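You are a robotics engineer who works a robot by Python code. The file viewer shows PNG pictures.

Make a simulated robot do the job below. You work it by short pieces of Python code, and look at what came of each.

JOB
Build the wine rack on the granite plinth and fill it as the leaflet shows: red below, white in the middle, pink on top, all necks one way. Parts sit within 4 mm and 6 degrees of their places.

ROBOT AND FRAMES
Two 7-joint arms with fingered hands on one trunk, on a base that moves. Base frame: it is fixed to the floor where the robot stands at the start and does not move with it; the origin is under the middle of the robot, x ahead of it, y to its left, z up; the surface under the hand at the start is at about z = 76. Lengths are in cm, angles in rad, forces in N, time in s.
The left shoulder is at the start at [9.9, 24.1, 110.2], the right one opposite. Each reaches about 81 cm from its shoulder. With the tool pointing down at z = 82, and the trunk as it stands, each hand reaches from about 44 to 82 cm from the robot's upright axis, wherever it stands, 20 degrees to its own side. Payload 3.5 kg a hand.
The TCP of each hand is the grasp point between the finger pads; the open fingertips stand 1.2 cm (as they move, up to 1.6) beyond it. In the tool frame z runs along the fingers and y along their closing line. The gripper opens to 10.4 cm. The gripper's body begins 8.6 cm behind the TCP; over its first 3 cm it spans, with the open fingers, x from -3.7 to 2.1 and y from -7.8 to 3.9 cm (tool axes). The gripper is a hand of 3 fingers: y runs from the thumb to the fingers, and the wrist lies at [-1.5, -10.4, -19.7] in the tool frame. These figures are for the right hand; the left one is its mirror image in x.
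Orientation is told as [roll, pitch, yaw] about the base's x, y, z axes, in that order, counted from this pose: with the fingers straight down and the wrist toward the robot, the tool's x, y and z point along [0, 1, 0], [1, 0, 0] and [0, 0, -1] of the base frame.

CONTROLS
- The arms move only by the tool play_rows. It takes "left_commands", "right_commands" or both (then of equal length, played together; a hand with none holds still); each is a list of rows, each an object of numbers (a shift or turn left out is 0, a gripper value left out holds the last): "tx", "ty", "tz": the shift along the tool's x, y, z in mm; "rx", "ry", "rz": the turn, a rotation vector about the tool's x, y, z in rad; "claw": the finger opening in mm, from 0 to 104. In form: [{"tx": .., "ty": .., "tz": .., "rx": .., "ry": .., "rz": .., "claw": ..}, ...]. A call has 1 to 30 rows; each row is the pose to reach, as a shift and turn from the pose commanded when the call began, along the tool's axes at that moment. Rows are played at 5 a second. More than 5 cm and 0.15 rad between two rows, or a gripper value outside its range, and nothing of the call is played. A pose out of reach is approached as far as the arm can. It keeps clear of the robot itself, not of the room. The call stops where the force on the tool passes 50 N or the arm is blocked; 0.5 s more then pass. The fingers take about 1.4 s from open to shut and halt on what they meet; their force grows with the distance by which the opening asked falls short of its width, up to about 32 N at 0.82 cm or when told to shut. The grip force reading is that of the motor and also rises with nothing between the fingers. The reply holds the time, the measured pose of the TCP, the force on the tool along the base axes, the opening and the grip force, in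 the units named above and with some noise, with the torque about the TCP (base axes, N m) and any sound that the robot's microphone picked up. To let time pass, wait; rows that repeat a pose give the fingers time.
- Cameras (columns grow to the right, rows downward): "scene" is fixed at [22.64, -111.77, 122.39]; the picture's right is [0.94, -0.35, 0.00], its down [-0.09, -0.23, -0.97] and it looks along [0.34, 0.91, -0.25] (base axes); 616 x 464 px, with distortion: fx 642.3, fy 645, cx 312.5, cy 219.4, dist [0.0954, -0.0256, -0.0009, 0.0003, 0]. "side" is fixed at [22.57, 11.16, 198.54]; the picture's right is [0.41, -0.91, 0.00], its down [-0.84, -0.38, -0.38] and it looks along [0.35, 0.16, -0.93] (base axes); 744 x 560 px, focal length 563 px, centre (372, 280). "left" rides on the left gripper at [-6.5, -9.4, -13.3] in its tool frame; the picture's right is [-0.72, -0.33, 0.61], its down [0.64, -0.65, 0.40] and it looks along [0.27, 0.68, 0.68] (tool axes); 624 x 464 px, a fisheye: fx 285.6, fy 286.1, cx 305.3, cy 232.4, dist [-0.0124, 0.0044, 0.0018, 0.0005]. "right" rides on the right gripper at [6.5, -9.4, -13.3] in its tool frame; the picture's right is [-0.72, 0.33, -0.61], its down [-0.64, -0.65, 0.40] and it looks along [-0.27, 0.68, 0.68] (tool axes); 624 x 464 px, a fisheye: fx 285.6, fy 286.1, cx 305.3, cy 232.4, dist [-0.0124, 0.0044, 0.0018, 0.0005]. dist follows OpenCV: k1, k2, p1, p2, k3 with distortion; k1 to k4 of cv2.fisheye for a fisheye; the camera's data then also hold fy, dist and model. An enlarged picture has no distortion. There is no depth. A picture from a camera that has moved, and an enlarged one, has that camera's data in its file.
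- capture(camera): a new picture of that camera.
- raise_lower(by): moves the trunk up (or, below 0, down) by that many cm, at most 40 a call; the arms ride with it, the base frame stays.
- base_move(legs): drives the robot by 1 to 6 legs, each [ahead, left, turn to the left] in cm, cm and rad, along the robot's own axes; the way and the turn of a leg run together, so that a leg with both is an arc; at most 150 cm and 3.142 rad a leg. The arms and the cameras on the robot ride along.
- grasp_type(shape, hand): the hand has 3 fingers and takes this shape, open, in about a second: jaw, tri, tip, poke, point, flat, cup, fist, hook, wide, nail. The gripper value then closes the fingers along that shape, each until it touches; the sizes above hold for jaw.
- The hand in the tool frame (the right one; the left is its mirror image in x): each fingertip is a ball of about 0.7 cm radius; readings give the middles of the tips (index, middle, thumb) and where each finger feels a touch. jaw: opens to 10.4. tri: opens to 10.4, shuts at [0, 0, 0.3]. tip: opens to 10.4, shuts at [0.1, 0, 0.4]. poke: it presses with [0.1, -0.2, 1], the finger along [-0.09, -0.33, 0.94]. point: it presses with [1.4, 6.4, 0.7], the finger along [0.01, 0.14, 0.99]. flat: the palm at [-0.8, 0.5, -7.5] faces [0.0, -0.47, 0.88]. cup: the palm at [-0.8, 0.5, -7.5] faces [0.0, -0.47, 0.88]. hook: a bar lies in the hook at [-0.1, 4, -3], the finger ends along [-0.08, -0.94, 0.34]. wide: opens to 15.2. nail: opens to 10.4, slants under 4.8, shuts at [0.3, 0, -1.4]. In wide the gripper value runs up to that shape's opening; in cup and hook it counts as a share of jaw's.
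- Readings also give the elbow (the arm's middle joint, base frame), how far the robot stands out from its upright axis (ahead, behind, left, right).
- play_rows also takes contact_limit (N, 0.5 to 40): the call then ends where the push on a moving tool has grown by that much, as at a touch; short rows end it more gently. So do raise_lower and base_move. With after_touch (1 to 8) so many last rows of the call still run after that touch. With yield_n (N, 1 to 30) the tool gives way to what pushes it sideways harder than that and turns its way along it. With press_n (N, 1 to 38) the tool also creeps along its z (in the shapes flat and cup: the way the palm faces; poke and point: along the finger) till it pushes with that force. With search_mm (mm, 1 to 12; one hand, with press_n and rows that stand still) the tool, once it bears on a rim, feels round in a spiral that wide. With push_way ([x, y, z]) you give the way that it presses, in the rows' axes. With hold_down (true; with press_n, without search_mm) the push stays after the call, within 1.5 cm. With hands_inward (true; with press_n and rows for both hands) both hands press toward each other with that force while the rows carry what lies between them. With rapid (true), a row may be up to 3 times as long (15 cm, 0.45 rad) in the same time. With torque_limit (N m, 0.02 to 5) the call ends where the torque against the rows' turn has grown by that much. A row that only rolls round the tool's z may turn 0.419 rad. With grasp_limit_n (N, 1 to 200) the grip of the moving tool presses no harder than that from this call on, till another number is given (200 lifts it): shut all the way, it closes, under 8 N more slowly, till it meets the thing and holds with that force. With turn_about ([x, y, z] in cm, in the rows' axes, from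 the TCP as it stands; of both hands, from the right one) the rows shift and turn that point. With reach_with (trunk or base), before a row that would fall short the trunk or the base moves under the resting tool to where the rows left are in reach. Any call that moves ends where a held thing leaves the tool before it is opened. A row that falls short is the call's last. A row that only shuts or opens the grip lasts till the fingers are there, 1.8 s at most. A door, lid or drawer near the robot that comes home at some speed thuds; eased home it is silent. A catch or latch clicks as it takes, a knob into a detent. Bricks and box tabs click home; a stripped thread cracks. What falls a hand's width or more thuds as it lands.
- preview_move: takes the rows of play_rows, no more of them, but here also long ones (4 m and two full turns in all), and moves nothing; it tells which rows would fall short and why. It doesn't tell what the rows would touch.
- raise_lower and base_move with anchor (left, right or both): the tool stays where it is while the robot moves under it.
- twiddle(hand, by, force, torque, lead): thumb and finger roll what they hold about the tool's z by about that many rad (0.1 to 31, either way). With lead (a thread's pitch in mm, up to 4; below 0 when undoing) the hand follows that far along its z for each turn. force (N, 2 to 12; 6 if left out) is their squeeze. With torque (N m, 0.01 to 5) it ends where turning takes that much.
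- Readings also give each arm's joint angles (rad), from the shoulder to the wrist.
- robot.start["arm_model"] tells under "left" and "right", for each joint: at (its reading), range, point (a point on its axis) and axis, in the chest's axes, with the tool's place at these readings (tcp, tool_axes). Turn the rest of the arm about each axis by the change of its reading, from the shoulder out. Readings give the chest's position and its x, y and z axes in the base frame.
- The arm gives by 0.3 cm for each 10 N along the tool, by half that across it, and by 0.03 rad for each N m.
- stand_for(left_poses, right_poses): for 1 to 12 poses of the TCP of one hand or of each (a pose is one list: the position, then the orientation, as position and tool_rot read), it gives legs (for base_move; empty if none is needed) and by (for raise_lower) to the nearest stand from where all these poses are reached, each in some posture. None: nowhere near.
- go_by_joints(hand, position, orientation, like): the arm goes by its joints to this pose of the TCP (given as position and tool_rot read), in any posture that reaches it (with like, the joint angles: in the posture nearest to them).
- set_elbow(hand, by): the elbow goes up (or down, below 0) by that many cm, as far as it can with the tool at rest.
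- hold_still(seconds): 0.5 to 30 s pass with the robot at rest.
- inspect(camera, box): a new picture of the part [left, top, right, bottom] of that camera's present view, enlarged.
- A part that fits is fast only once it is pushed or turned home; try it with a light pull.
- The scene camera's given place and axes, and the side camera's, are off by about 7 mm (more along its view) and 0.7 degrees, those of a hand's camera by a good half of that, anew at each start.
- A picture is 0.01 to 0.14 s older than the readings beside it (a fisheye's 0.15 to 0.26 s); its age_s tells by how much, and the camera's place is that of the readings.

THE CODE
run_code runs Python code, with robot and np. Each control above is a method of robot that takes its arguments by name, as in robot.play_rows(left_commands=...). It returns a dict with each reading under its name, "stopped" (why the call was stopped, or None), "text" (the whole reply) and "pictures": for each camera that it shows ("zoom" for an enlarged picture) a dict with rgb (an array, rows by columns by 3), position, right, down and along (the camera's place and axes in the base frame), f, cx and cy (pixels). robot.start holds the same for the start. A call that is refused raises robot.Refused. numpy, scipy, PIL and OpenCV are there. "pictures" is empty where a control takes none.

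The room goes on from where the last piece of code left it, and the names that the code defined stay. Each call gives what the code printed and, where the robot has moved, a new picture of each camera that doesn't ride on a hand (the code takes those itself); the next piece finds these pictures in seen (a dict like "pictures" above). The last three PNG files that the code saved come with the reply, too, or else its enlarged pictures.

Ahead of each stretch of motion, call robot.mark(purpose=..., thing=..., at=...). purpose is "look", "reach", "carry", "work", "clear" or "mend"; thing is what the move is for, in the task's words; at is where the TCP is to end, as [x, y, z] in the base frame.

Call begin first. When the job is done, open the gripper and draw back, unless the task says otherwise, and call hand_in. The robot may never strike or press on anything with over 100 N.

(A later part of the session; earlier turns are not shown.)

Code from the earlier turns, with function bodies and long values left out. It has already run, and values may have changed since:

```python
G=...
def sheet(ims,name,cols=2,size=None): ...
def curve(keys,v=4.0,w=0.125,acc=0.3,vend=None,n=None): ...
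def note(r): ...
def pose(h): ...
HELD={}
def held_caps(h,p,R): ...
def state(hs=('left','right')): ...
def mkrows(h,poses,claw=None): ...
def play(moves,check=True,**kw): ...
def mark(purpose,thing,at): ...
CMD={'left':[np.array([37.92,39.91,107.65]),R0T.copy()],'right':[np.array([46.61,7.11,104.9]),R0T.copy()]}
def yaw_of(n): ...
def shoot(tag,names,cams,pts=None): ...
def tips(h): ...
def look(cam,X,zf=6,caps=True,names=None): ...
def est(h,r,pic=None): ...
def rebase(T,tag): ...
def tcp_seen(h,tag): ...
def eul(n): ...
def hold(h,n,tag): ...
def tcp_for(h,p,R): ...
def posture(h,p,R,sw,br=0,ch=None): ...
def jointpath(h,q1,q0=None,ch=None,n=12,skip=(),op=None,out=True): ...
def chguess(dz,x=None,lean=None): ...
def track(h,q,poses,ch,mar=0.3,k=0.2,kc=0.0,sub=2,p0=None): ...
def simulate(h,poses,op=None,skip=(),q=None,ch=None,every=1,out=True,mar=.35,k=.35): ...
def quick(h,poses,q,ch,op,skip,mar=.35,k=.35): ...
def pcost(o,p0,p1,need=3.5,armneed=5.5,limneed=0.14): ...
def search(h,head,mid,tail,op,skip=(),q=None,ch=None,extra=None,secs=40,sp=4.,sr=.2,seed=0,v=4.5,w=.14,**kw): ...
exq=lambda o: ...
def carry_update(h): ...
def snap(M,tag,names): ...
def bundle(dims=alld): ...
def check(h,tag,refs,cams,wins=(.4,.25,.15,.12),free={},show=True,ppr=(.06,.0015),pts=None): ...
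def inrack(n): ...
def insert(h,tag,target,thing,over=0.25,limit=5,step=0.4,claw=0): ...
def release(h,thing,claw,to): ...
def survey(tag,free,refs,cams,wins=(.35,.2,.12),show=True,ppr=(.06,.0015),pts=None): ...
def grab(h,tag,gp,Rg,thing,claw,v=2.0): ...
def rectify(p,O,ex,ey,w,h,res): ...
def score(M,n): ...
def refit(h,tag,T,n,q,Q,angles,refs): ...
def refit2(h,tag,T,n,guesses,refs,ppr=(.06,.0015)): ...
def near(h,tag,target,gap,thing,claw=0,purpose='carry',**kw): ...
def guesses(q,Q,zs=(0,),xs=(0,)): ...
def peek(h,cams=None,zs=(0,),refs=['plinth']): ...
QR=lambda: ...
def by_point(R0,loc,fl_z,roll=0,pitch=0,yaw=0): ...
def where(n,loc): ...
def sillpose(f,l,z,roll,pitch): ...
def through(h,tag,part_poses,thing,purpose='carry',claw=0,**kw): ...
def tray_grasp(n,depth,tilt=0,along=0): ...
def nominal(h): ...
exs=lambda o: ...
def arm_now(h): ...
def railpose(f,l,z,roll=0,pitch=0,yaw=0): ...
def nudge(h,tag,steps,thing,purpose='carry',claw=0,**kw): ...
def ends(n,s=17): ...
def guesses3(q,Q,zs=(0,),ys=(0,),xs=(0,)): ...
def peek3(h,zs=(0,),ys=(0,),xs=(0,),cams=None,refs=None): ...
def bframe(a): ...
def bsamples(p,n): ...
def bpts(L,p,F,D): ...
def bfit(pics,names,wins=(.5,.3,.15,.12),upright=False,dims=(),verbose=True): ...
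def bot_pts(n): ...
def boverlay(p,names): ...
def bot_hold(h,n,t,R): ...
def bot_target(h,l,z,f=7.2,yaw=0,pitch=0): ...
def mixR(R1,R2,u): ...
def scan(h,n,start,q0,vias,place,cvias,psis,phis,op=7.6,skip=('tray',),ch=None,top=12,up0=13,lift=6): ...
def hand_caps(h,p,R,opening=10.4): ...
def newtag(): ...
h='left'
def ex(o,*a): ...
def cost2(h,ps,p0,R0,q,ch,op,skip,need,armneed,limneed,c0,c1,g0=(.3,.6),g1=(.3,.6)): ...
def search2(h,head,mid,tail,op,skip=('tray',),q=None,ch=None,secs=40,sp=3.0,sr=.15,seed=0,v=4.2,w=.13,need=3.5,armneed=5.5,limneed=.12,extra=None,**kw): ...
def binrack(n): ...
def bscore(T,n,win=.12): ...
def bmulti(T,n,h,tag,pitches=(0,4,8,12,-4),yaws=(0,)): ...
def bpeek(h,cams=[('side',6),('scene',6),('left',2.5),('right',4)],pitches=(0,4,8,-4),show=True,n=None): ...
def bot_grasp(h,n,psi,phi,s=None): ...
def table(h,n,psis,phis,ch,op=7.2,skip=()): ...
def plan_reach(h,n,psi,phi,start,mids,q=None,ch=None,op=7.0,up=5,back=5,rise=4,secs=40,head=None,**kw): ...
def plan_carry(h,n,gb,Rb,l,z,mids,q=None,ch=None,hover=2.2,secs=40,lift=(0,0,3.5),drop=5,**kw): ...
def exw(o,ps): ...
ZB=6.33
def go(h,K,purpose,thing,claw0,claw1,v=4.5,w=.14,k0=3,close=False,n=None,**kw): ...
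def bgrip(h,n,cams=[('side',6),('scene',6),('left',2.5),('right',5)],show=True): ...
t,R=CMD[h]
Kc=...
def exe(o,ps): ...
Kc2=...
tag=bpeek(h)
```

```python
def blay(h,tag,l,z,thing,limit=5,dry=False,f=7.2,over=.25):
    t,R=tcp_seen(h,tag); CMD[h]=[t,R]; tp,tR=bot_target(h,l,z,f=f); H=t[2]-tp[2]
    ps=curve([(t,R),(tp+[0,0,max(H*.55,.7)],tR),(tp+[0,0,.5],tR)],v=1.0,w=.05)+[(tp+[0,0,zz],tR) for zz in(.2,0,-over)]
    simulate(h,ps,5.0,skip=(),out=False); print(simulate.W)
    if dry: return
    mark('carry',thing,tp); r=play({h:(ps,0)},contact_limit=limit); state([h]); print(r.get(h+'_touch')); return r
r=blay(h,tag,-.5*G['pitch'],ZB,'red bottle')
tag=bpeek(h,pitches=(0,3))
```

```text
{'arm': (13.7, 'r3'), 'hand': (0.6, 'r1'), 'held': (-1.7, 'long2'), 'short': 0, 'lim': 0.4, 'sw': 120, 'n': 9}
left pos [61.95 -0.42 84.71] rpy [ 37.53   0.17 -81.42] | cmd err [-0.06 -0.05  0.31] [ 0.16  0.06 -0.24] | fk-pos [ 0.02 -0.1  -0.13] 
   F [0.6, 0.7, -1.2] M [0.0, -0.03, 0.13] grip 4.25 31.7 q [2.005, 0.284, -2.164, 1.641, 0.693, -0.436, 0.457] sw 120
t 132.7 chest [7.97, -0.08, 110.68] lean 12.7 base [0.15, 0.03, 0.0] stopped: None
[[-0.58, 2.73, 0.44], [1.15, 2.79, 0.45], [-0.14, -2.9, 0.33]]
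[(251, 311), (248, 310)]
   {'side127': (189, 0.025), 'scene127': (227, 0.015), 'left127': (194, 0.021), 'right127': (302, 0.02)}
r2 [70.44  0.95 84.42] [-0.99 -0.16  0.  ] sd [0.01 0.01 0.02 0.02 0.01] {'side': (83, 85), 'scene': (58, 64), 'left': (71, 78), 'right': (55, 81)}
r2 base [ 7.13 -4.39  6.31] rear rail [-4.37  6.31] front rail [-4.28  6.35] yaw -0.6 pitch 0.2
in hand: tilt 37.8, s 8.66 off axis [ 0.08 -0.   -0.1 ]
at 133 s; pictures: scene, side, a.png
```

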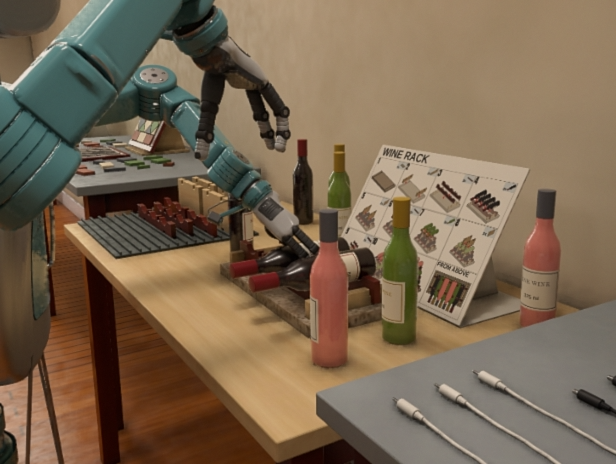

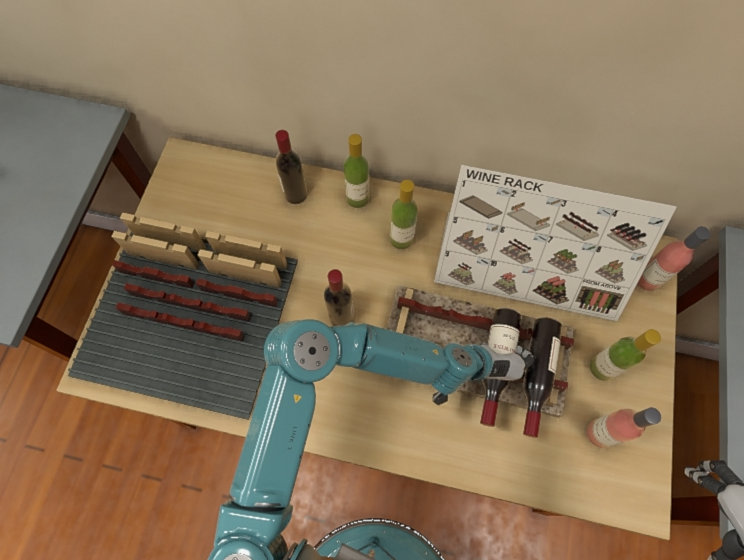

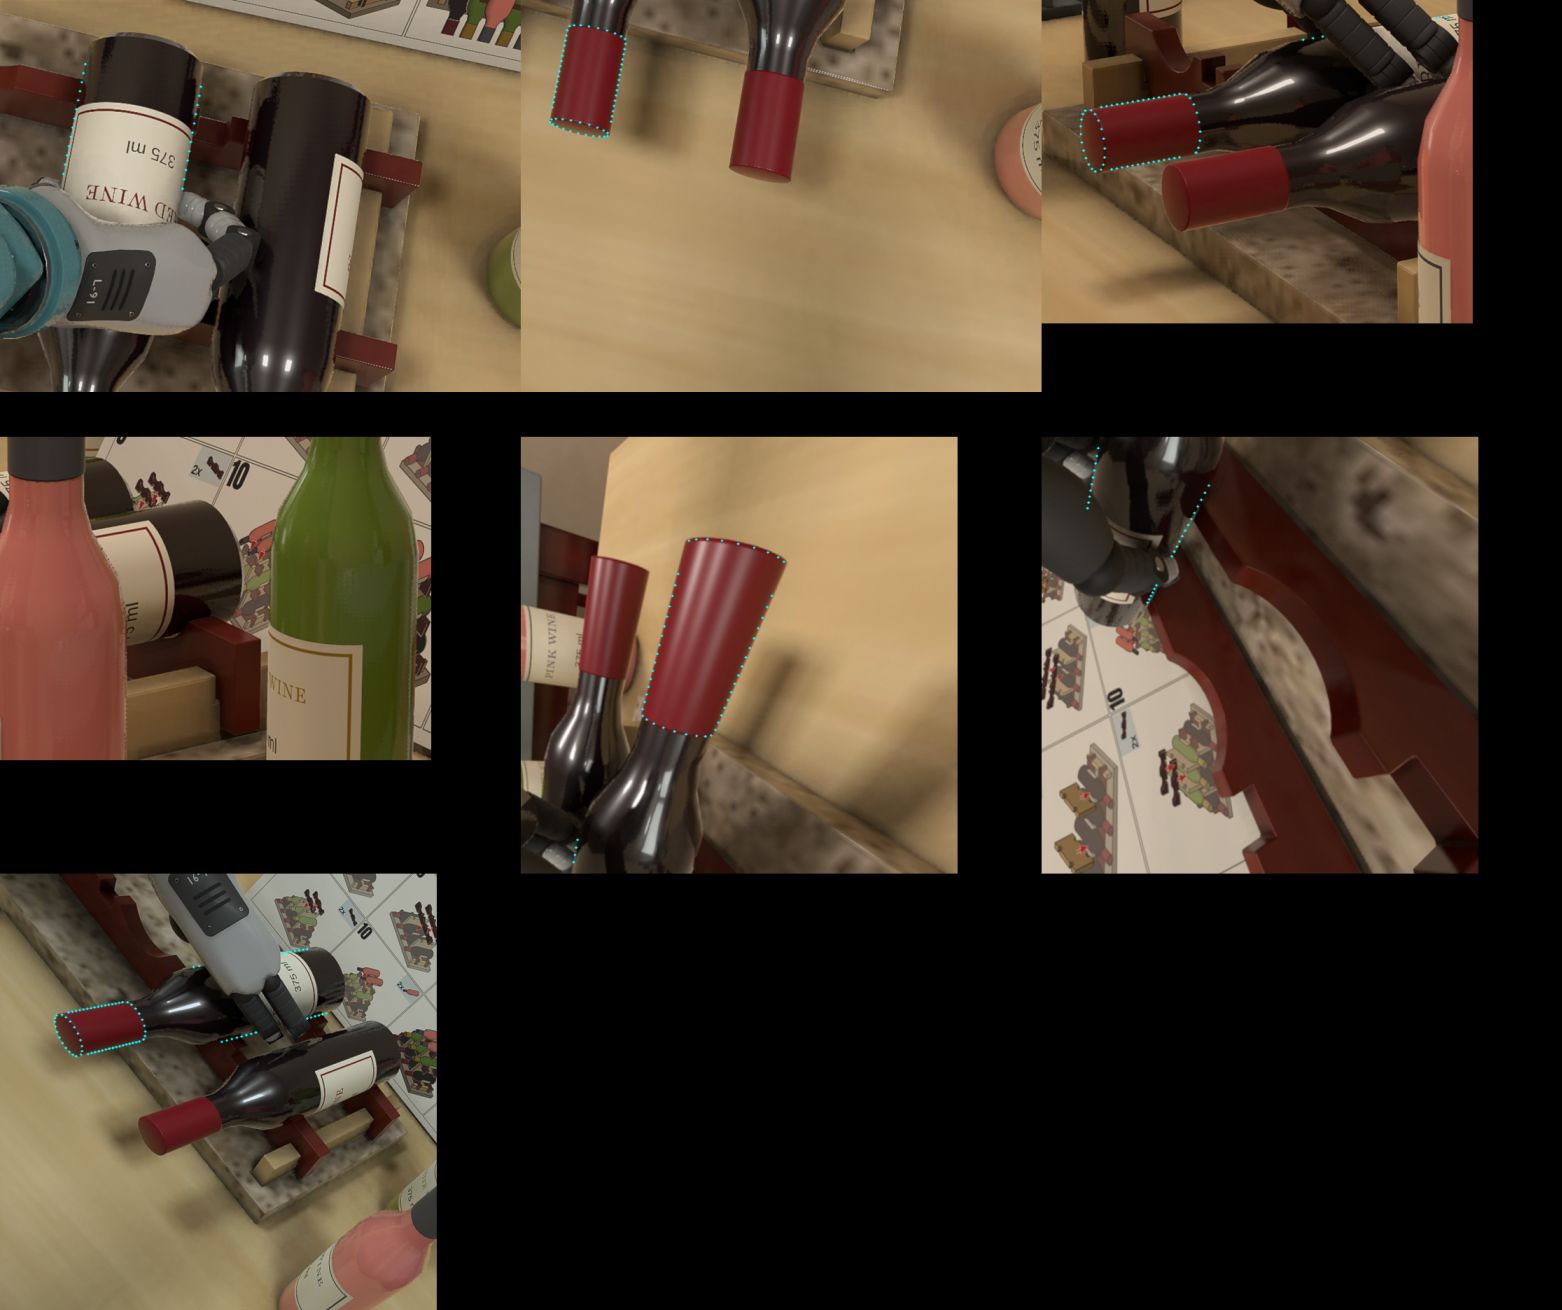

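```python
def bfree(h,tag,thing,claw=62):
    CMD[h]=list(tcp_seen(h,tag)); n=HELD.pop(h)[0]; mark('clear',thing,CMD[h][0])
    r=play({h:([tuple(CMD[h])],claw)},check=False); state([h]); print(r.get(h+'_touch'),r[h+'_fingertips'])
    tag=bpeek(h,n=n,pitches=(0,),show=False); CMD[h]=list(tcp_seen(h,tag)); return tag
tag=bfree(h,tag,'red bottle')
t,R=CMD[h]; res=[]
for psi,mids,seed in ((-50,[(61,2,96,.25),(48,18,102,.7),(47,36,96,1.0)],1),(-85,[(62,0,98,.25),(60,26,114,.75),(56,46,98,1.0)],2)):
    K,gb,Rb=plan_reach(h,'r3',psi,38,(t,R),mids,secs=55,limneed=.15,v=4.5,w=.14,seed=seed,extra=exw)
    ps=curve(K,v=4.5,w=.14); q1=simulate(h,ps,7.0,skip=(),every=2); print(simulate.W); res.append((K,q1))
```

```text
left pos [61.85 -0.44 84.7 ] rpy [ 37.3    0.34 -81.42] | cmd err [-0.04 -0.03  0.12] [ 0.14  0.27 -0.17] | fk-pos [ 0.09 -0.1   0.06] 
   F [0.2, -0.2, -0.1] M [-0.01, -0.01, 0.03] grip 6.41 0.0 q [2.011, 0.284, -2.166, 1.642, 0.702, -0.431, 0.452] sw 121
t 135.0 chest [7.95, -0.08, 110.68] lean 12.7 base [0.15, 0.03, 0.0] stopped: None
None [[-0.61, 3.83, 0.4], [1.07, 3.81, 0.35], [0.08, -4.05, 0.37]]
[(202, 304)]
   {'side128': (192, 0.025), 'scene128': (224, 0.016), 'left128': (195, 0.013), 'right128': (316, 0.02)}
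r2 [70.43  0.99 84.5 ] [-0.99 -0.16 -0.  ] sd [0.01 0.01 0.02 0.02 0.01] {'side': (85, 90), 'scene': (57, 62), 'left': (69, 76), 'right': (51, 80)}
r2 base [ 7.12 -4.36  6.38] rear rail [-4.34  6.38] front rail [-4.29  6.38] yaw -0.3 pitch -0.0
cost 78.1 -> 12.8 in 71 rounds {'hand': -0.1, 'held': 99, 'arm': 12.6, 'body': 11.8} {'hand': 0.5, 'held': 99, 'arm': 12.4, 'body': 22.3}
   via [58.7  4.4 94.7] [  5. -31. -52.]
   via [41.1 15.7 86.1] [-30.  -2. -20.]
   via [48.1 48.7 81.3] [-37.   2.  50.]
1 [61.8 -0.4 85.5] sw 121 [ 2.04  0.29 -2.17  1.66  0.73 -0.43  0.45] (13.2, 'r2') (0.1, 'r1') 
3 [61.1  0.6 89.4] sw 119 [ 2.1   0.39 -2.13  1.74  0.81 -0.41  0.5 ] (15.4, 'r3') (2.0, 'r2') 
5 [59.3  2.5 91.4] sw 110 [ 2.05  0.57 -2.02  1.85  0.79 -0.41  0.65] (14.2, 'r3') (3.9, 'r2') 
7 [56.8  4.9 92. ] sw 103 [ 1.96  0.75 -1.91  1.98  0.75 -0.45  0.83] (13.3, 'r3') (5.2, 'r2') 
9 [53.   7.9 91.3] sw 98 [ 1.87  0.92 -1.84  2.13  0.74 -0.49  1.01] (13.6, 'r3') (6.4, 'r2') 
11 [48.8 12.2 89.4] sw 97 [ 1.8   1.12 -1.83  2.27  0.78 -0.51  1.14] (13.5, 'r3') (6.8, 'long2') 
13 [45.6 18.1 87.1] sw 98 [ 1.75  1.36 -1.86  2.35  0.81 -0.49  1.23] (15.0, 'r3') (5.4, 'sillA') 
15 [44.6 25.1 85.3] sw 101 [ 1.7   1.57 -1.89  2.34  0.8  -0.44  1.32] (17.6, 'r3') (5.7, 'long2') 
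17 [45.3 32.3 84. ] sw 104 [ 1.69  1.7  -1.93  2.27  0.73 -0.4   1.51] (16.3, 'tray') (3.8, 'r3') 
19 [47.4 38.9 83.6] sw 104 [ 1.75  1.74 -1.99  2.16  0.6  -0.4   1.78] (15.1, 'tray') (5.0, 'r3') 
21 [52.6 40.2 86. ] sw 103 [ 1.88  1.65 -2.08  2.07  0.4  -0.42  2.21] (15.1, 'tray') (4.1, 'panA1') 
23 [56.3 35.9 85.7] sw 107 [ 1.86  1.46 -2.12  2.02  0.08 -0.45  2.64] (13.4, 'tray') (0.7, 'r3') 
25 [57.5 34.4 84.6] sw 108 [ 1.79  1.39 -2.09  1.99 -0.01 -0.49  2.75] (12.4, 'tray') (0.5, 'r3') 
{'arm': (12.4, 'tray'), 'hand': (0.1, 'r1'), 'held': (99, ''), 'short': 0, 'lim': 0.16, 'sw': 109, 'n': 25}
cost 39.9 -> 12.2 in 87 rounds {'hand': -0.1, 'held': 99, 'arm': 12.6, 'body': 11.8} {'hand': 0.5, 'held': 99, 'arm': 10.1, 'body': 21.8}
   via [66.5  2.9 96.5] [ -7. -15. -25.]
   via [ 69.3  33.9 115.6] [-41. -17.  -7.]
   via [57.4 47.8 89.1] [-50.   1.   5.]
1 [61.8 -0.4 85.5] sw 121 [ 2.04  0.29 -2.17  1.66  0.73 -0.43  0.45] (13.2, 'r2') (0.1, 'r1') 
3 [62.5  0.3 89.4] sw 122 [ 2.12  0.32 -2.16  1.66  0.89 -0.41  0.49] (16.2, 'r3') (2.2, 'r2') 
5 [63.6  1.9 92.5] sw 120 [ 2.16  0.39 -2.13  1.64  1.06 -0.4   0.57] (16.6, 'r3') (4.8, 'r2') 
7 [64.8  4.3 95.3] sw 118 [ 2.19  0.47 -2.11  1.62  1.24 -0.4   0.62] (16.0, 'r3') (7.8, 'r2') 
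9 [66.   8.  98.6] sw 114 [ 2.22  0.57 -2.08  1.58  1.49 -0.41  0.59] (15.0, 'r3') (11.9, 'r2') 
11 [ 67.1  14.5 103. ] sw 105 [ 2.2   0.75 -1.96  1.51  1.83 -0.5   0.38] (13.8, 'r3') (13.0, 'r3') 
13 [ 67.6  22.6 106.9] sw 95 [ 2.14  0.91 -1.8   1.38  2.11 -0.66  0.16] (15.0, 'r3') (11.3, 'r3') 
15 [ 66.8  31.3 107.9] sw 88 [ 2.07  1.03 -1.69  1.21  2.32 -0.82 -0.01] (17.7, 'r3') (7.4, 'r3') 
17 [ 64.1  38.6 103.6] sw 89 [ 1.96  1.16 -1.66  1.14  2.46 -0.91 -0.12] (19.5, 'r3') (3.5, 'r3') 
19 [60.7 42.7 96.5] sw 94 [ 1.79  1.27 -1.66  1.15  2.58 -0.9  -0.22] (16.6, 'panA1') (5.7, 'r3') 
21 [57.6 41.3 89.1] sw 101 [ 1.58  1.34 -1.64  1.31  2.7  -0.73 -0.29] (11.8, 'panA1') (3.8, 'r3') 
23 [57.4 36.2 85.9] sw 102 [ 1.45  1.33 -1.6   1.46  2.69 -0.54 -0.29] (9.9, 'mid1') (0.7, 'r3') 
25 [57.5 34.4 84.6] sw 102 [ 1.38  1.3  -1.54  1.49  2.66 -0.49 -0.27] (8.6, 'mid1') (0.5, 'r3') 
{'arm': (8.6, 'mid1'), 'hand': (0.1, 'r1'), 'held': (99, ''), 'short': 0, 'lim': 0.16, 'sw': 102, 'n': 25}
at 135 s; pictures: scene, side, 842_zoom.png, 843_zoom.png, 845_zoom.png
```

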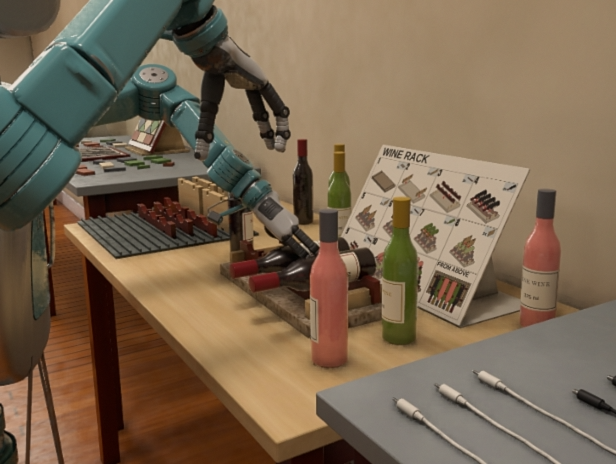

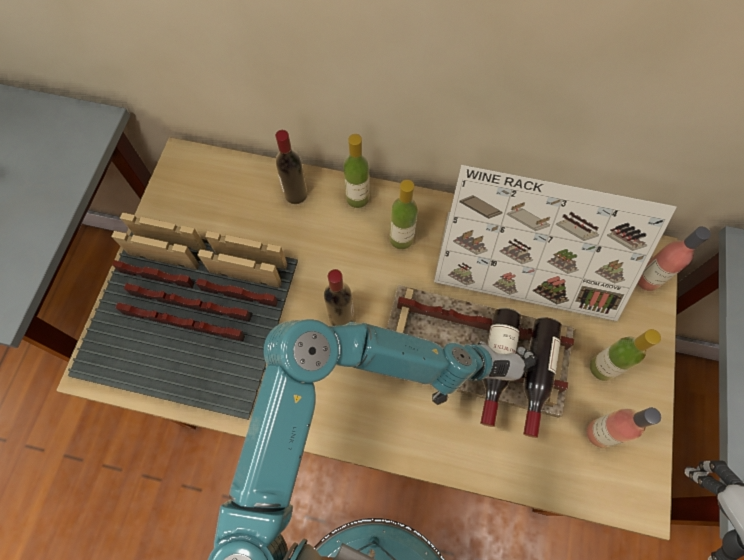

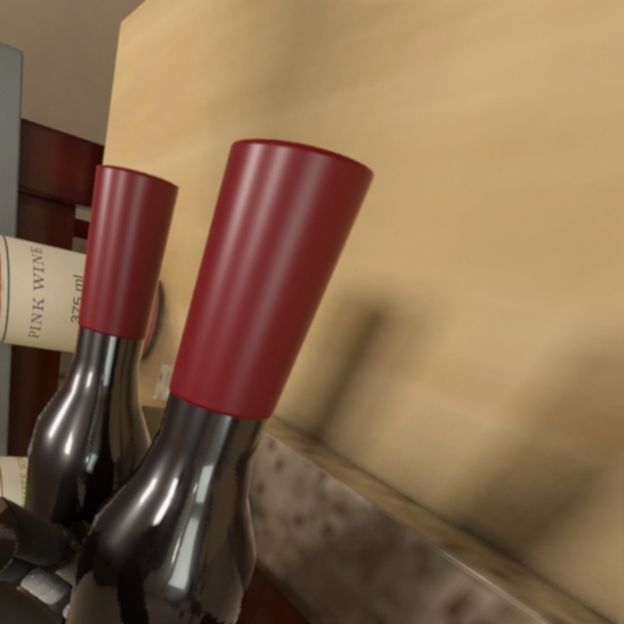

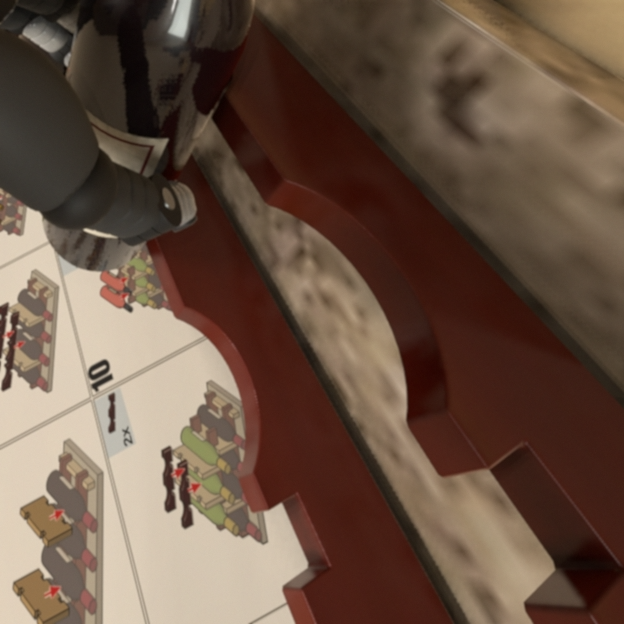

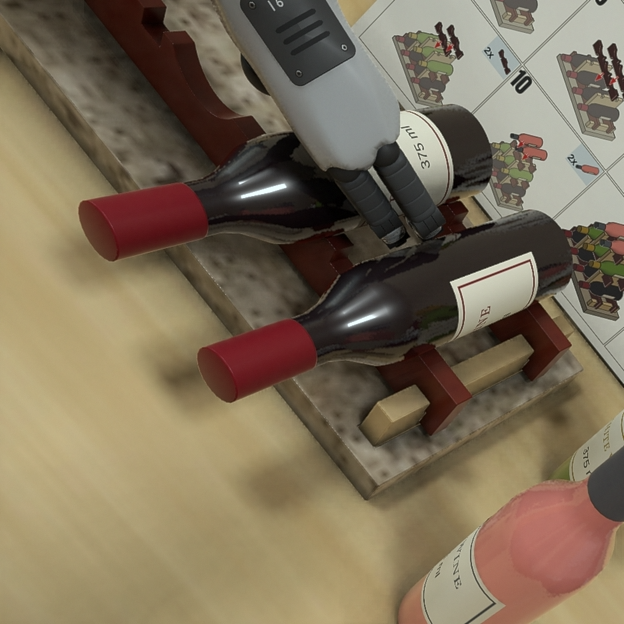

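```python
K,gb,Rb=plan_reach(h,'r3',-50,38,(t,R),[(58.7,4.4,95,.25),(42,17,88,.6),(47,43,88,1.0)],secs=60,limneed=.15,v=4.5,w=.14,seed=4,extra=exw,rise=1.5,back=5,up=5.5)
ps=curve(K,v=4.5,w=.14); q1=simulate(h,ps,7.0,skip=()); print(simulate.W); KA=K
bot_hold(h,'r3',gb,Rb)
Kc,tp=plan_carry(h,'r3',gb,Rb,.5*G['pitch'],ZB,[(56,32,93,.1),(58,22,100,.5),(60,10,96,.85)],q=q1,secs=50,extra=exe,limneed=.12,hover=2.4)
simulate(h,curve(Kc,v=4.0,w=.125),5.2,q=q1,every=2); print(simulate.W); HELD.pop(h)
```

```text
cost 66.1 -> 11.7 in 81 rounds {'hand': -0.1, 'held': 99, 'arm': 12.6, 'body': 11.8} {'hand': 0.5, 'held': 99, 'arm': 12.4, 'body': 22.3}
   via [59.7  7.  97. ] [ 27. -28. -70.]
   via [40.5 19.8 82.5] [-24. -15. -23.]
   via [49.1 47.  84. ] [-33.  -7.  38.]
1 [61.8 -0.4 85.5] sw 121 [ 2.04  0.29 -2.17  1.66  0.72 -0.43  0.45] (13.2, 'r2') (0.1, 'r1') 
2 [61.7 -0.  87.6] sw 121 [ 2.09  0.32 -2.17  1.69  0.77 -0.42  0.45] (15.0, 'r2') (0.9, 'r2') 
3 [61.1  1.4 90.4] sw 118 [ 2.12  0.42 -2.13  1.77  0.76 -0.41  0.49] (15.7, 'r3') (2.5, 'r2') 
4 [60.   3.3 92.2] sw 112 [ 2.09  0.57 -2.06  1.87  0.71 -0.42  0.56] (14.7, 'r3') (4.3, 'r2') 
5 [58.7  5.3 92.9] sw 107 [ 2.04  0.7  -1.98  1.96  0.65 -0.43  0.64] (13.9, 'r3') (5.7, 'r2') 
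6 [56.9  7.4 92.9] sw 102 [ 1.97  0.83 -1.92  2.05  0.6  -0.44  0.73] (13.5, 'r3') (6.7, 'r2') 
7 [54.8  9.5 92.2] sw 99 [ 1.89  0.95 -1.87  2.14  0.56 -0.45  0.82] (13.5, 'r3') (6.7, 'long2') 
8 [52.6 11.6 91. ] sw 97 [ 1.82  1.06 -1.83  2.22  0.53 -0.45  0.91] (13.4, 'r3') (6.8, 'long2') 
9 [50.4 13.7 89.6] sw 97 [ 1.74  1.17 -1.81  2.28  0.49 -0.44  1.  ] (13.8, 'r3') (7.0, 'sillA') 
10 [48.3 16.1 88.1] sw 97 [ 1.67  1.28 -1.8   2.32  0.46 -0.42  1.09] (14.7, 'r3') (6.4, 'long2') 
11 [46.6 18.7 86.7] sw 99 [ 1.6   1.38 -1.79  2.35  0.43 -0.38  1.18] (16.0, 'r3') (5.5, 'long2') 
12 [45.4 21.5 85.4] sw 101 [ 1.54  1.48 -1.79  2.36  0.39 -0.34  1.28] (17.0, 'table') (4.7, 'sillA') 
13 [44.7 24.6 84.5] sw 104 [ 1.5   1.57 -1.79  2.34  0.34 -0.3   1.41] (15.9, 'tray') (5.3, 'long2') 
14 [44.6 27.9 84. ] sw 106 [ 1.5   1.64 -1.81  2.32  0.29 -0.27  1.53] (14.8, 'tray') (5.4, 'r3') 
15 [45.  31.1 83.7] sw 107 [ 1.51  1.69 -1.83  2.28  0.27 -0.26  1.64] (14.2, 'tray') (4.0, 'r3') 
16 [45.7 34.3 83.6] sw 108 [ 1.54  1.72 -1.85  2.24  0.28 -0.27  1.74] (14.0, 'tray') (3.5, 'r3') 
17 [46.9 37.2 83.8] sw 108 [ 1.56  1.73 -1.86  2.19  0.3  -0.29  1.82] (14.1, 'tray') (3.7, 'r3') 
18 [48.3 39.7 84.1] sw 107 [ 1.6   1.73 -1.87  2.14  0.33 -0.32  1.91] (14.2, 'tray') (4.6, 'r3') 
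19 [50.2 40.9 84.7] sw 106 [ 1.64  1.7  -1.89  2.09  0.33 -0.35  2.04] (14.3, 'tray') (5.1, 'shortA') 
20 [52.4 40.2 85.2] sw 106 [ 1.69  1.63 -1.93  2.05  0.26 -0.37  2.26] (14.0, 'tray') (4.2, 'r3') 
21 [54.7 37.9 85.3] sw 106 [ 1.7   1.54 -1.96  2.03  0.13 -0.41  2.5 ] (13.3, 'tray') (2.0, 'r3') 
22 [56.2 36.  85.1] sw 106 [ 1.68  1.47 -1.96  2.01  0.06 -0.45  2.63] (12.7, 'tray') (0.8, 'r3') 
23 [57.1 34.9 84.7] sw 106 [ 1.67  1.42 -1.95  2.    0.03 -0.47  2.68] (12.5, 'tray') (0.5, 'r3') 
24 [57.5 34.4 84.6] sw 106 [ 1.66  1.4  -1.94  1.99  0.02 -0.49  2.69] (12.4, 'tray') (0.5, 'r3') 
{'arm': (12.4, 'tray'), 'hand': (0.1, 'r1'), 'held': (99, ''), 'short': 0, 'lim': 0.16, 'sw': 107, 'n': 24}
cost 7.4 -> 6.9 in 77 rounds {'hand': 6.7, 'held': -1.1, 'arm': 14.2, 'body': 22.3} {'hand': 1.3, 'held': 1.0, 'arm': 16.7, 'body': 14.9}
   via [58.  31.3 94.7] [-37.  -7.  21.]
   via [58.9 21.8 95. ] [  6. -21. -33.]
   via [59.1 16.9 94.9] [ 21. -15. -51.]
1 [57.5 34.4 85.3] sw 106 [ 1.68  1.41 -1.94  2.    0.07 -0.49  2.65] (13.1, 'tray') (7.4, 'table') (-0.4, 'table') 
3 [57.7 33.5 89.3] sw 101 [ 1.86  1.43 -1.98  2.05  0.39 -0.5   2.26] (17.8, 'tray') (10.1, 'long2') (3.6, 'table') 
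5 [57.9 31.6 92.2] sw 98 [ 2.01  1.4  -2.01  2.06  0.67 -0.52  1.82] (21.9, 'mid1') (10.7, 'long2') (6.7, 'table') 
7 [58.1 29.5 93.7] sw 98 [ 2.09  1.35 -2.03  2.06  0.8  -0.53  1.53] (24.3, 'panA1') (10.8, 'long2') (7.9, 'long1') 
9 [58.4 27.4 94.5] sw 99 [ 2.15  1.29 -2.06  2.05  0.86 -0.53  1.31] (25.4, 'long2') (10.5, 'long2') (7.2, 'long1') 
11 [58.6 25.2 94.8] sw 100 [ 2.19  1.22 -2.09  2.05  0.87 -0.52  1.12] (25.0, 'long2') (10.1, 'long2') (6.5, 'long1') 
13 [58.8 22.9 94.9] sw 103 [ 2.23  1.13 -2.12  2.05  0.87 -0.51  0.96] (24.4, 'long2') (9.8, 'long2') (6.0, 'long1') 
15 [59.  20.3 94.9] sw 106 [ 2.26  1.04 -2.16  2.05  0.87 -0.5   0.81] (23.9, 'long2') (9.8, 'long2') (6.1, 'long1') 
17 [59.3 17.2 94.5] sw 110 [ 2.28  0.91 -2.19  2.03  0.86 -0.48  0.69] (23.2, 'long2') (9.6, 'long2') (6.6, 'long1') 
19 [59.7 13.7 93.6] sw 115 [ 2.28  0.77 -2.22  1.99  0.84 -0.44  0.57] (22.1, 'long2') (9.1, 'long2') (6.6, 'long1') 
21 [60.1 10.4 91.9] sw 119 [ 2.26  0.64 -2.25  1.93  0.81 -0.41  0.45] (20.6, 'long2') (6.6, 'r2') (5.5, 'long1') 
23 [60.4  8.3 88.7] sw 120 [ 2.17  0.56 -2.24  1.88  0.72 -0.4   0.4 ] (17.8, 'long2') (2.6, 'r2') (2.7, 'long1') 
25 [60.4  8.  86.8] sw 119 [ 2.1   0.55 -2.22  1.86  0.66 -0.41  0.4 ] (16.1, 'long2') (1.3, 'r2') (0.9, 'long2') 
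{'arm': (13.1, 'tray'), 'hand': (1.3, 'r2'), 'held': (-0.4, 'table'), 'short': 0, 'lim': 0.32, 'sw': 119, 'n': 25}
at 135 s; pictures: none, as the robot has not moved
```

```python
r=go(h,KA,'reach','red bottle',62,78,close=True)
tag=bgrip(h,'r3')
t,R=CMD[h]; tp,tR=bot_target(h,.5*G['pitch'],ZB); hov=tp+[0,0,2.4]
Kc=[(t,R),(t+[0,0,3.5],R)]+Kc[2:-2]+[(hov+[0,0,5],tR),(hov,tR)]
simulate(h,curve(Kc,v=4.0,w=.125),5.2,every=4); print(simulate.W)
```

```text
left pos [57.5  34.48 84.28] rpy [-52.2   -0.34  40.16] | cmd err [-0.03  0.07 -0.29] [ 0.07 -0.39  0.16] | fk-pos [ 0.03 -0.06 -0.05] 
   F [0.5, -0.3, 0.9] M [0.03, -0.01, -0.05] grip 4.43 31.7 q [1.546, 1.388, -1.841, 1.977, -0.007, -0.489, 2.705] sw 106
t 142.3 chest [7.78, -0.03, 110.92] lean 12.6 base [0.15, 0.03, 0.0] stopped: None
[[-0.54, 2.69, 0.31], [1.14, 2.78, 0.4], [-0.04, -2.91, 0.33]] [[-0.61, 3.14, 0.42], [1.08, 3.13, 0.37], [0.0, -3.36, 0.32]]
r3 [57.55 34.41 75.84] [-0. -0.  1.] sd [0.01 0.02 0.02 0.02 0.01] {'side': (76, 106), 'scene': (94, 108), 'left': (15, 72), 'right': (66, 88)}
in hand: tilt 37.9, s 8.40 off axis [ 0.01 -0.06 -0.01] [-0.79  0.   -0.61]
1 [57.5 34.4 84.9] sw 105 [ 1.57  1.4  -1.84  1.99  0.04 -0.49  2.66] (12.7, 'tray') (7.1, 'table') (-0.4, 'table') 
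5 [57.9 31.6 92.1] sw 98 [ 1.9   1.4  -1.91  2.05  0.66 -0.52  1.82] (21.7, 'mid1') (10.6, 'long2') (6.9, 'table') 
9 [58.4 27.4 94.4] sw 97 [ 2.05  1.29 -1.96  2.05  0.86 -0.55  1.28] (25.4, 'long2') (10.5, 'long2') (7.2, 'long1') 
13 [58.8 22.9 94.9] sw 100 [ 2.13  1.15 -2.02  2.04  0.89 -0.54  0.91] (24.5, 'long2') (9.8, 'long2') (6.1, 'long1') 
17 [59.3 17.2 94.5] sw 107 [ 2.2   0.94 -2.09  2.02  0.89 -0.52  0.61] (23.2, 'long2') (9.6, 'long2') (6.7, 'long1') 
21 [60.4 10.4 91.9] sw 116 [ 2.2   0.66 -2.18  1.91  0.87 -0.43  0.35] (20.6, 'long2') (6.7, 'r2') (5.6, 'long1') 
25 [60.8  8.1 86.9] sw 117 [ 2.06  0.57 -2.17  1.83  0.72 -0.42  0.31] (16.0, 'long2') (1.4, 'r2') (0.9, 'long2') 
{'arm': (12.7, 'tray'), 'hand': (1.4, 'r2'), 'held': (-0.4, 'table'), 'short': 0, 'lim': 0.34, 'sw': 117, 'n': 25}
at 142 s; pictures: scene, side, a.png
```

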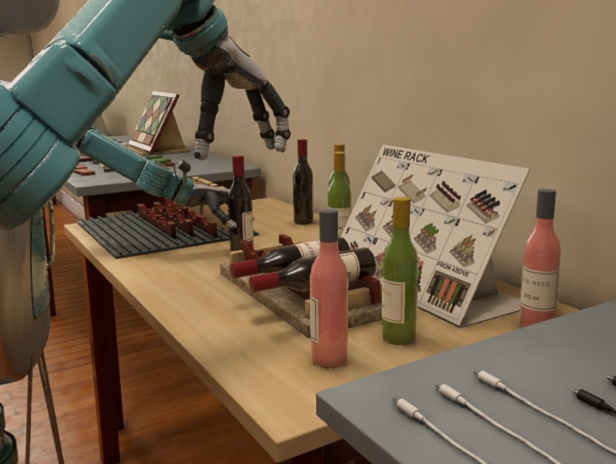

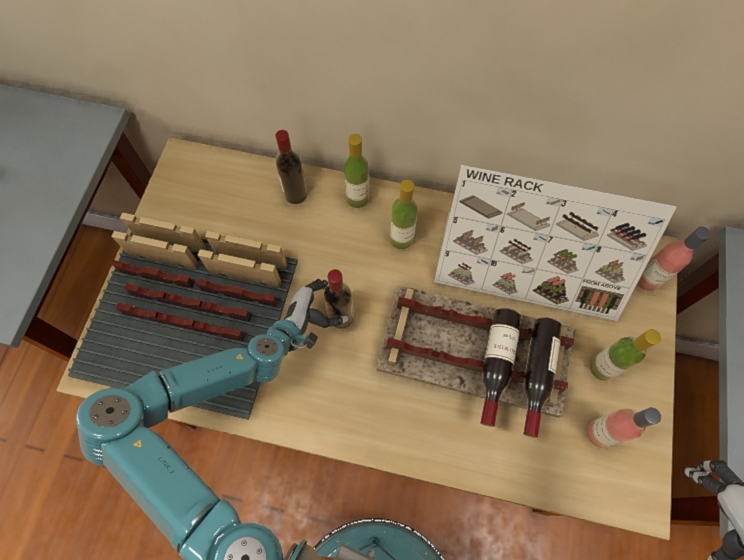

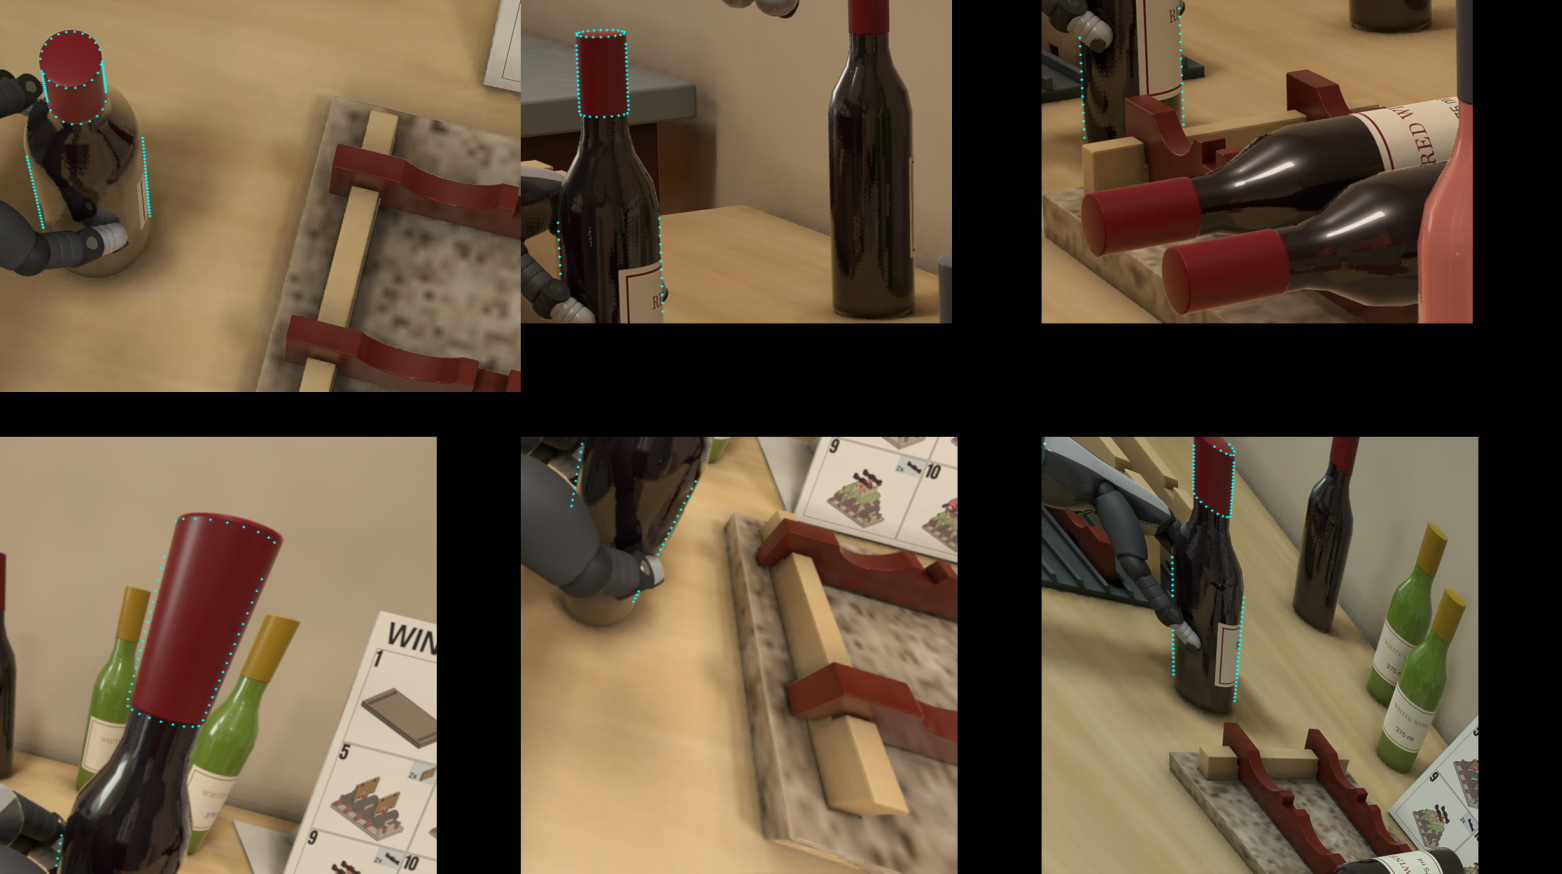

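```python
r=go(h,Kc,'carry','red bottle',0,0,v=4.0,w=.125)
tag=bpeek(h,pitches=(0,4,-4,-8))
```

```text
left pos [60.88  8.06 86.87] rpy [ 37.82  -0.29 -80.33] | cmd err [ 0.11 -0.08  0.01] [-0.3   0.03  0.12] | fk-pos [0.08 0.12 0.19] 
   F [0.5, 0.0, -7.2] M [0.02, -0.09, 0.0] grip 4.23 31.9 q [2.086, 0.562, -2.189, 1.838, 0.712, -0.407, 0.34] sw 118
t 147.9 chest [7.97, 0.05, 110.76] lean 12.7 base [0.15, 0.03, 0.0] stopped: None
[[-0.66, 2.66, 0.33], [0.92, 2.76, 0.39], [0.01, -3.02, 0.3]] [[-0.69, 3.0, 0.43], [0.97, 3.1, 0.46], [0.05, -3.48, 0.31]]
[(237, 318), (95, 189), (235, 321), (114, 171)]
   {'side130': (156, 0.022), 'scene130': (48, 0.02), 'left130': (257, 0.019), 'right130': (368, 0.02)}
r3 [69.    9.67 86.89] [-0.99 -0.16 -0.02] sd [0.01 0.01 0.01 0.01 0.01] {'side': (68, 82), 'scene': (72, 77), 'left': (58, 85), 'right': (59, 87)}
r3 base [7.17 4.45 8.77] rear rail [4.45 8.72] front rail [4.49 8.52] yaw -0.2 pitch -1.2
in hand: tilt 36.6, s 8.26 off axis [ 0.09  0.15 -0.12]
at 148 s; pictures: scene, side, a.png
```

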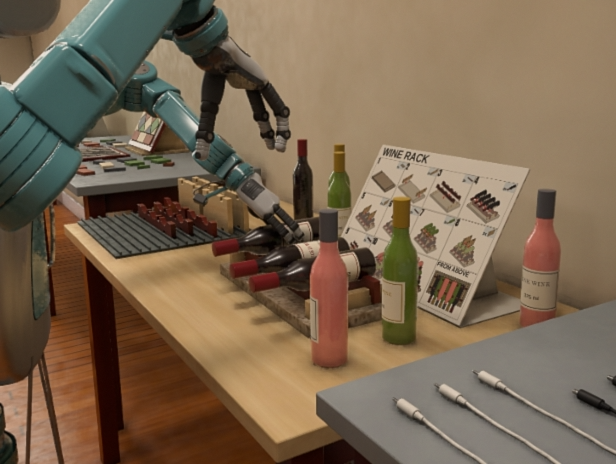

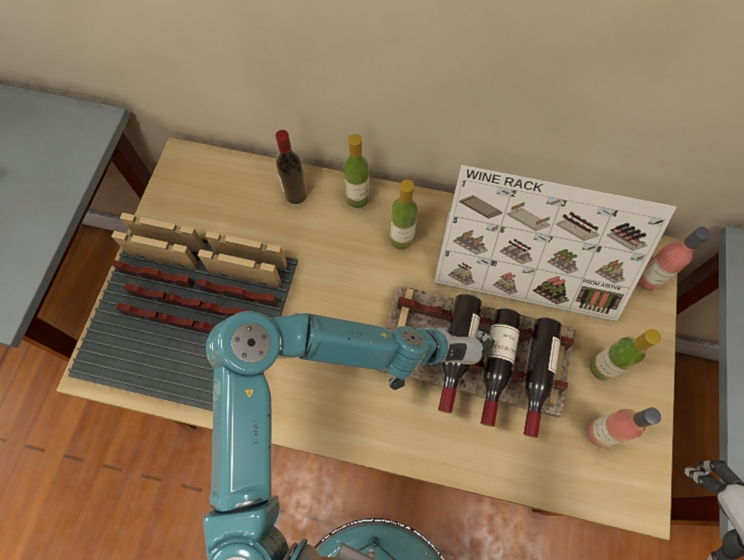

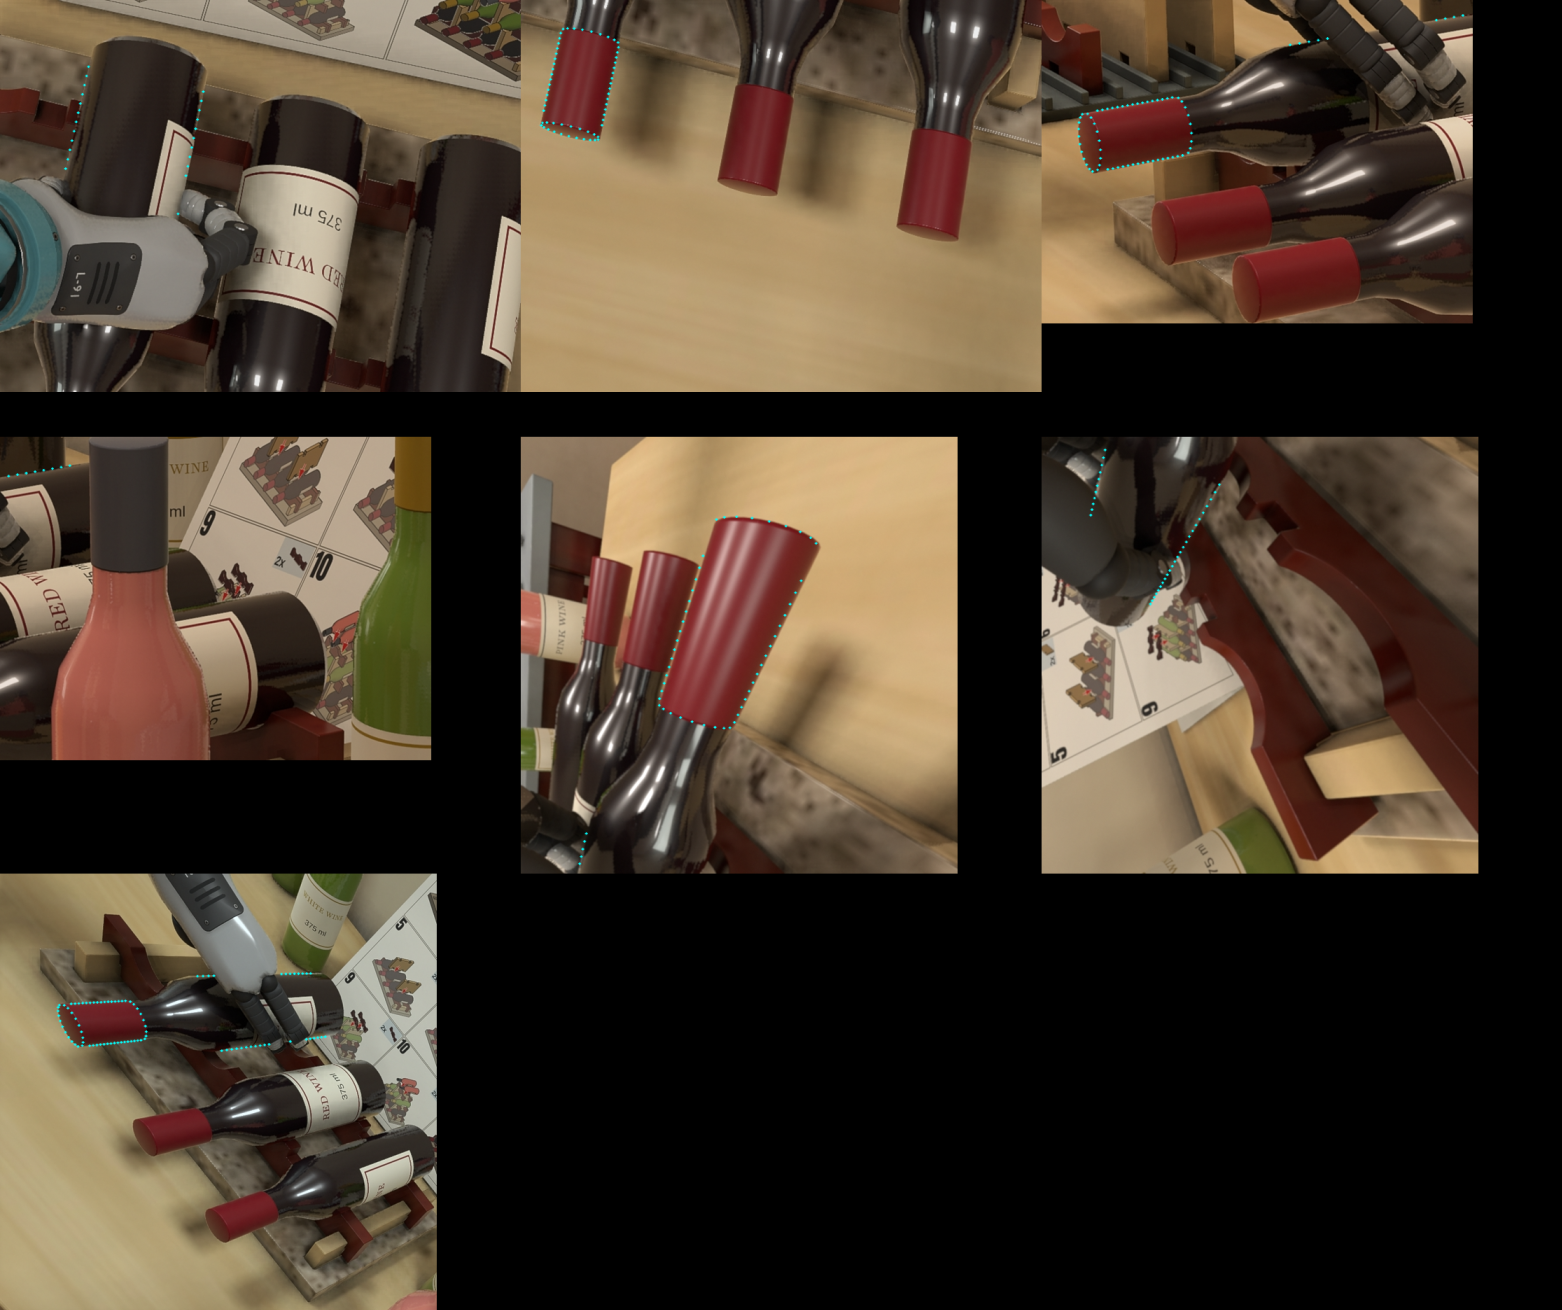

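```python
r=blay(h,tag,.5*G['pitch'],ZB,'red bottle')
tag=bpeek(h,pitches=(0,3),show=False); sheet([boverlay(p,['r3']) for p in bpeek.T][:3],'a.png',3,size=.5)
```

```text
{'arm': (13.8, 'long2'), 'hand': (0.5, 'r2'), 'held': (-1.7, 'long2'), 'short': 0, 'lim': 0.37, 'sw': 117, 'n': 9}
left pos [61.04  7.97 84.65] rpy [ 37.07   0.29 -80.33] | cmd err [0.1  0.01 0.3 ] [ 0.37 -0.45 -0.28] | fk-pos [ 0.03 -0.01  0.14] 
   F [-0.7, -0.6, -3.0] M [-0.01, -0.01, -0.06] grip 4.23 32.1 q [2.021, 0.545, -2.176, 1.799, 0.681, -0.407, 0.344] sw 117
t 149.9 chest [7.95, 0.05, 110.77] lean 12.7 base [0.15, 0.03, 0.0] stopped: None
[[-0.49, 2.58, 0.38], [1.11, 2.73, 0.31], [-0.15, -2.96, 0.3]]
[(243, 300), (243, 300)]
   {'side131': (161, 0.024), 'scene131': (93, 0.02), 'left131': (230, 0.021), 'right131': (352, 0.025)}
r3 [69.07  9.58 84.52] [-0.98 -0.19 -0.  ] sd [0.01 0.01 0.01 0.01 0.01] {'side': (79, 83), 'scene': (63, 68), 'left': (73, 82), 'right': (53, 81)}
r3 base [7.22 4.34 6.4 ] rear rail [4.29 6.4 ] front rail [4.1 6.4] yaw 1.2 pitch -0.0
in hand: tilt 36.9, s 8.31 off axis [ 0.1   0.11 -0.14]
at 150 s; pictures: scene, side, a.png
```

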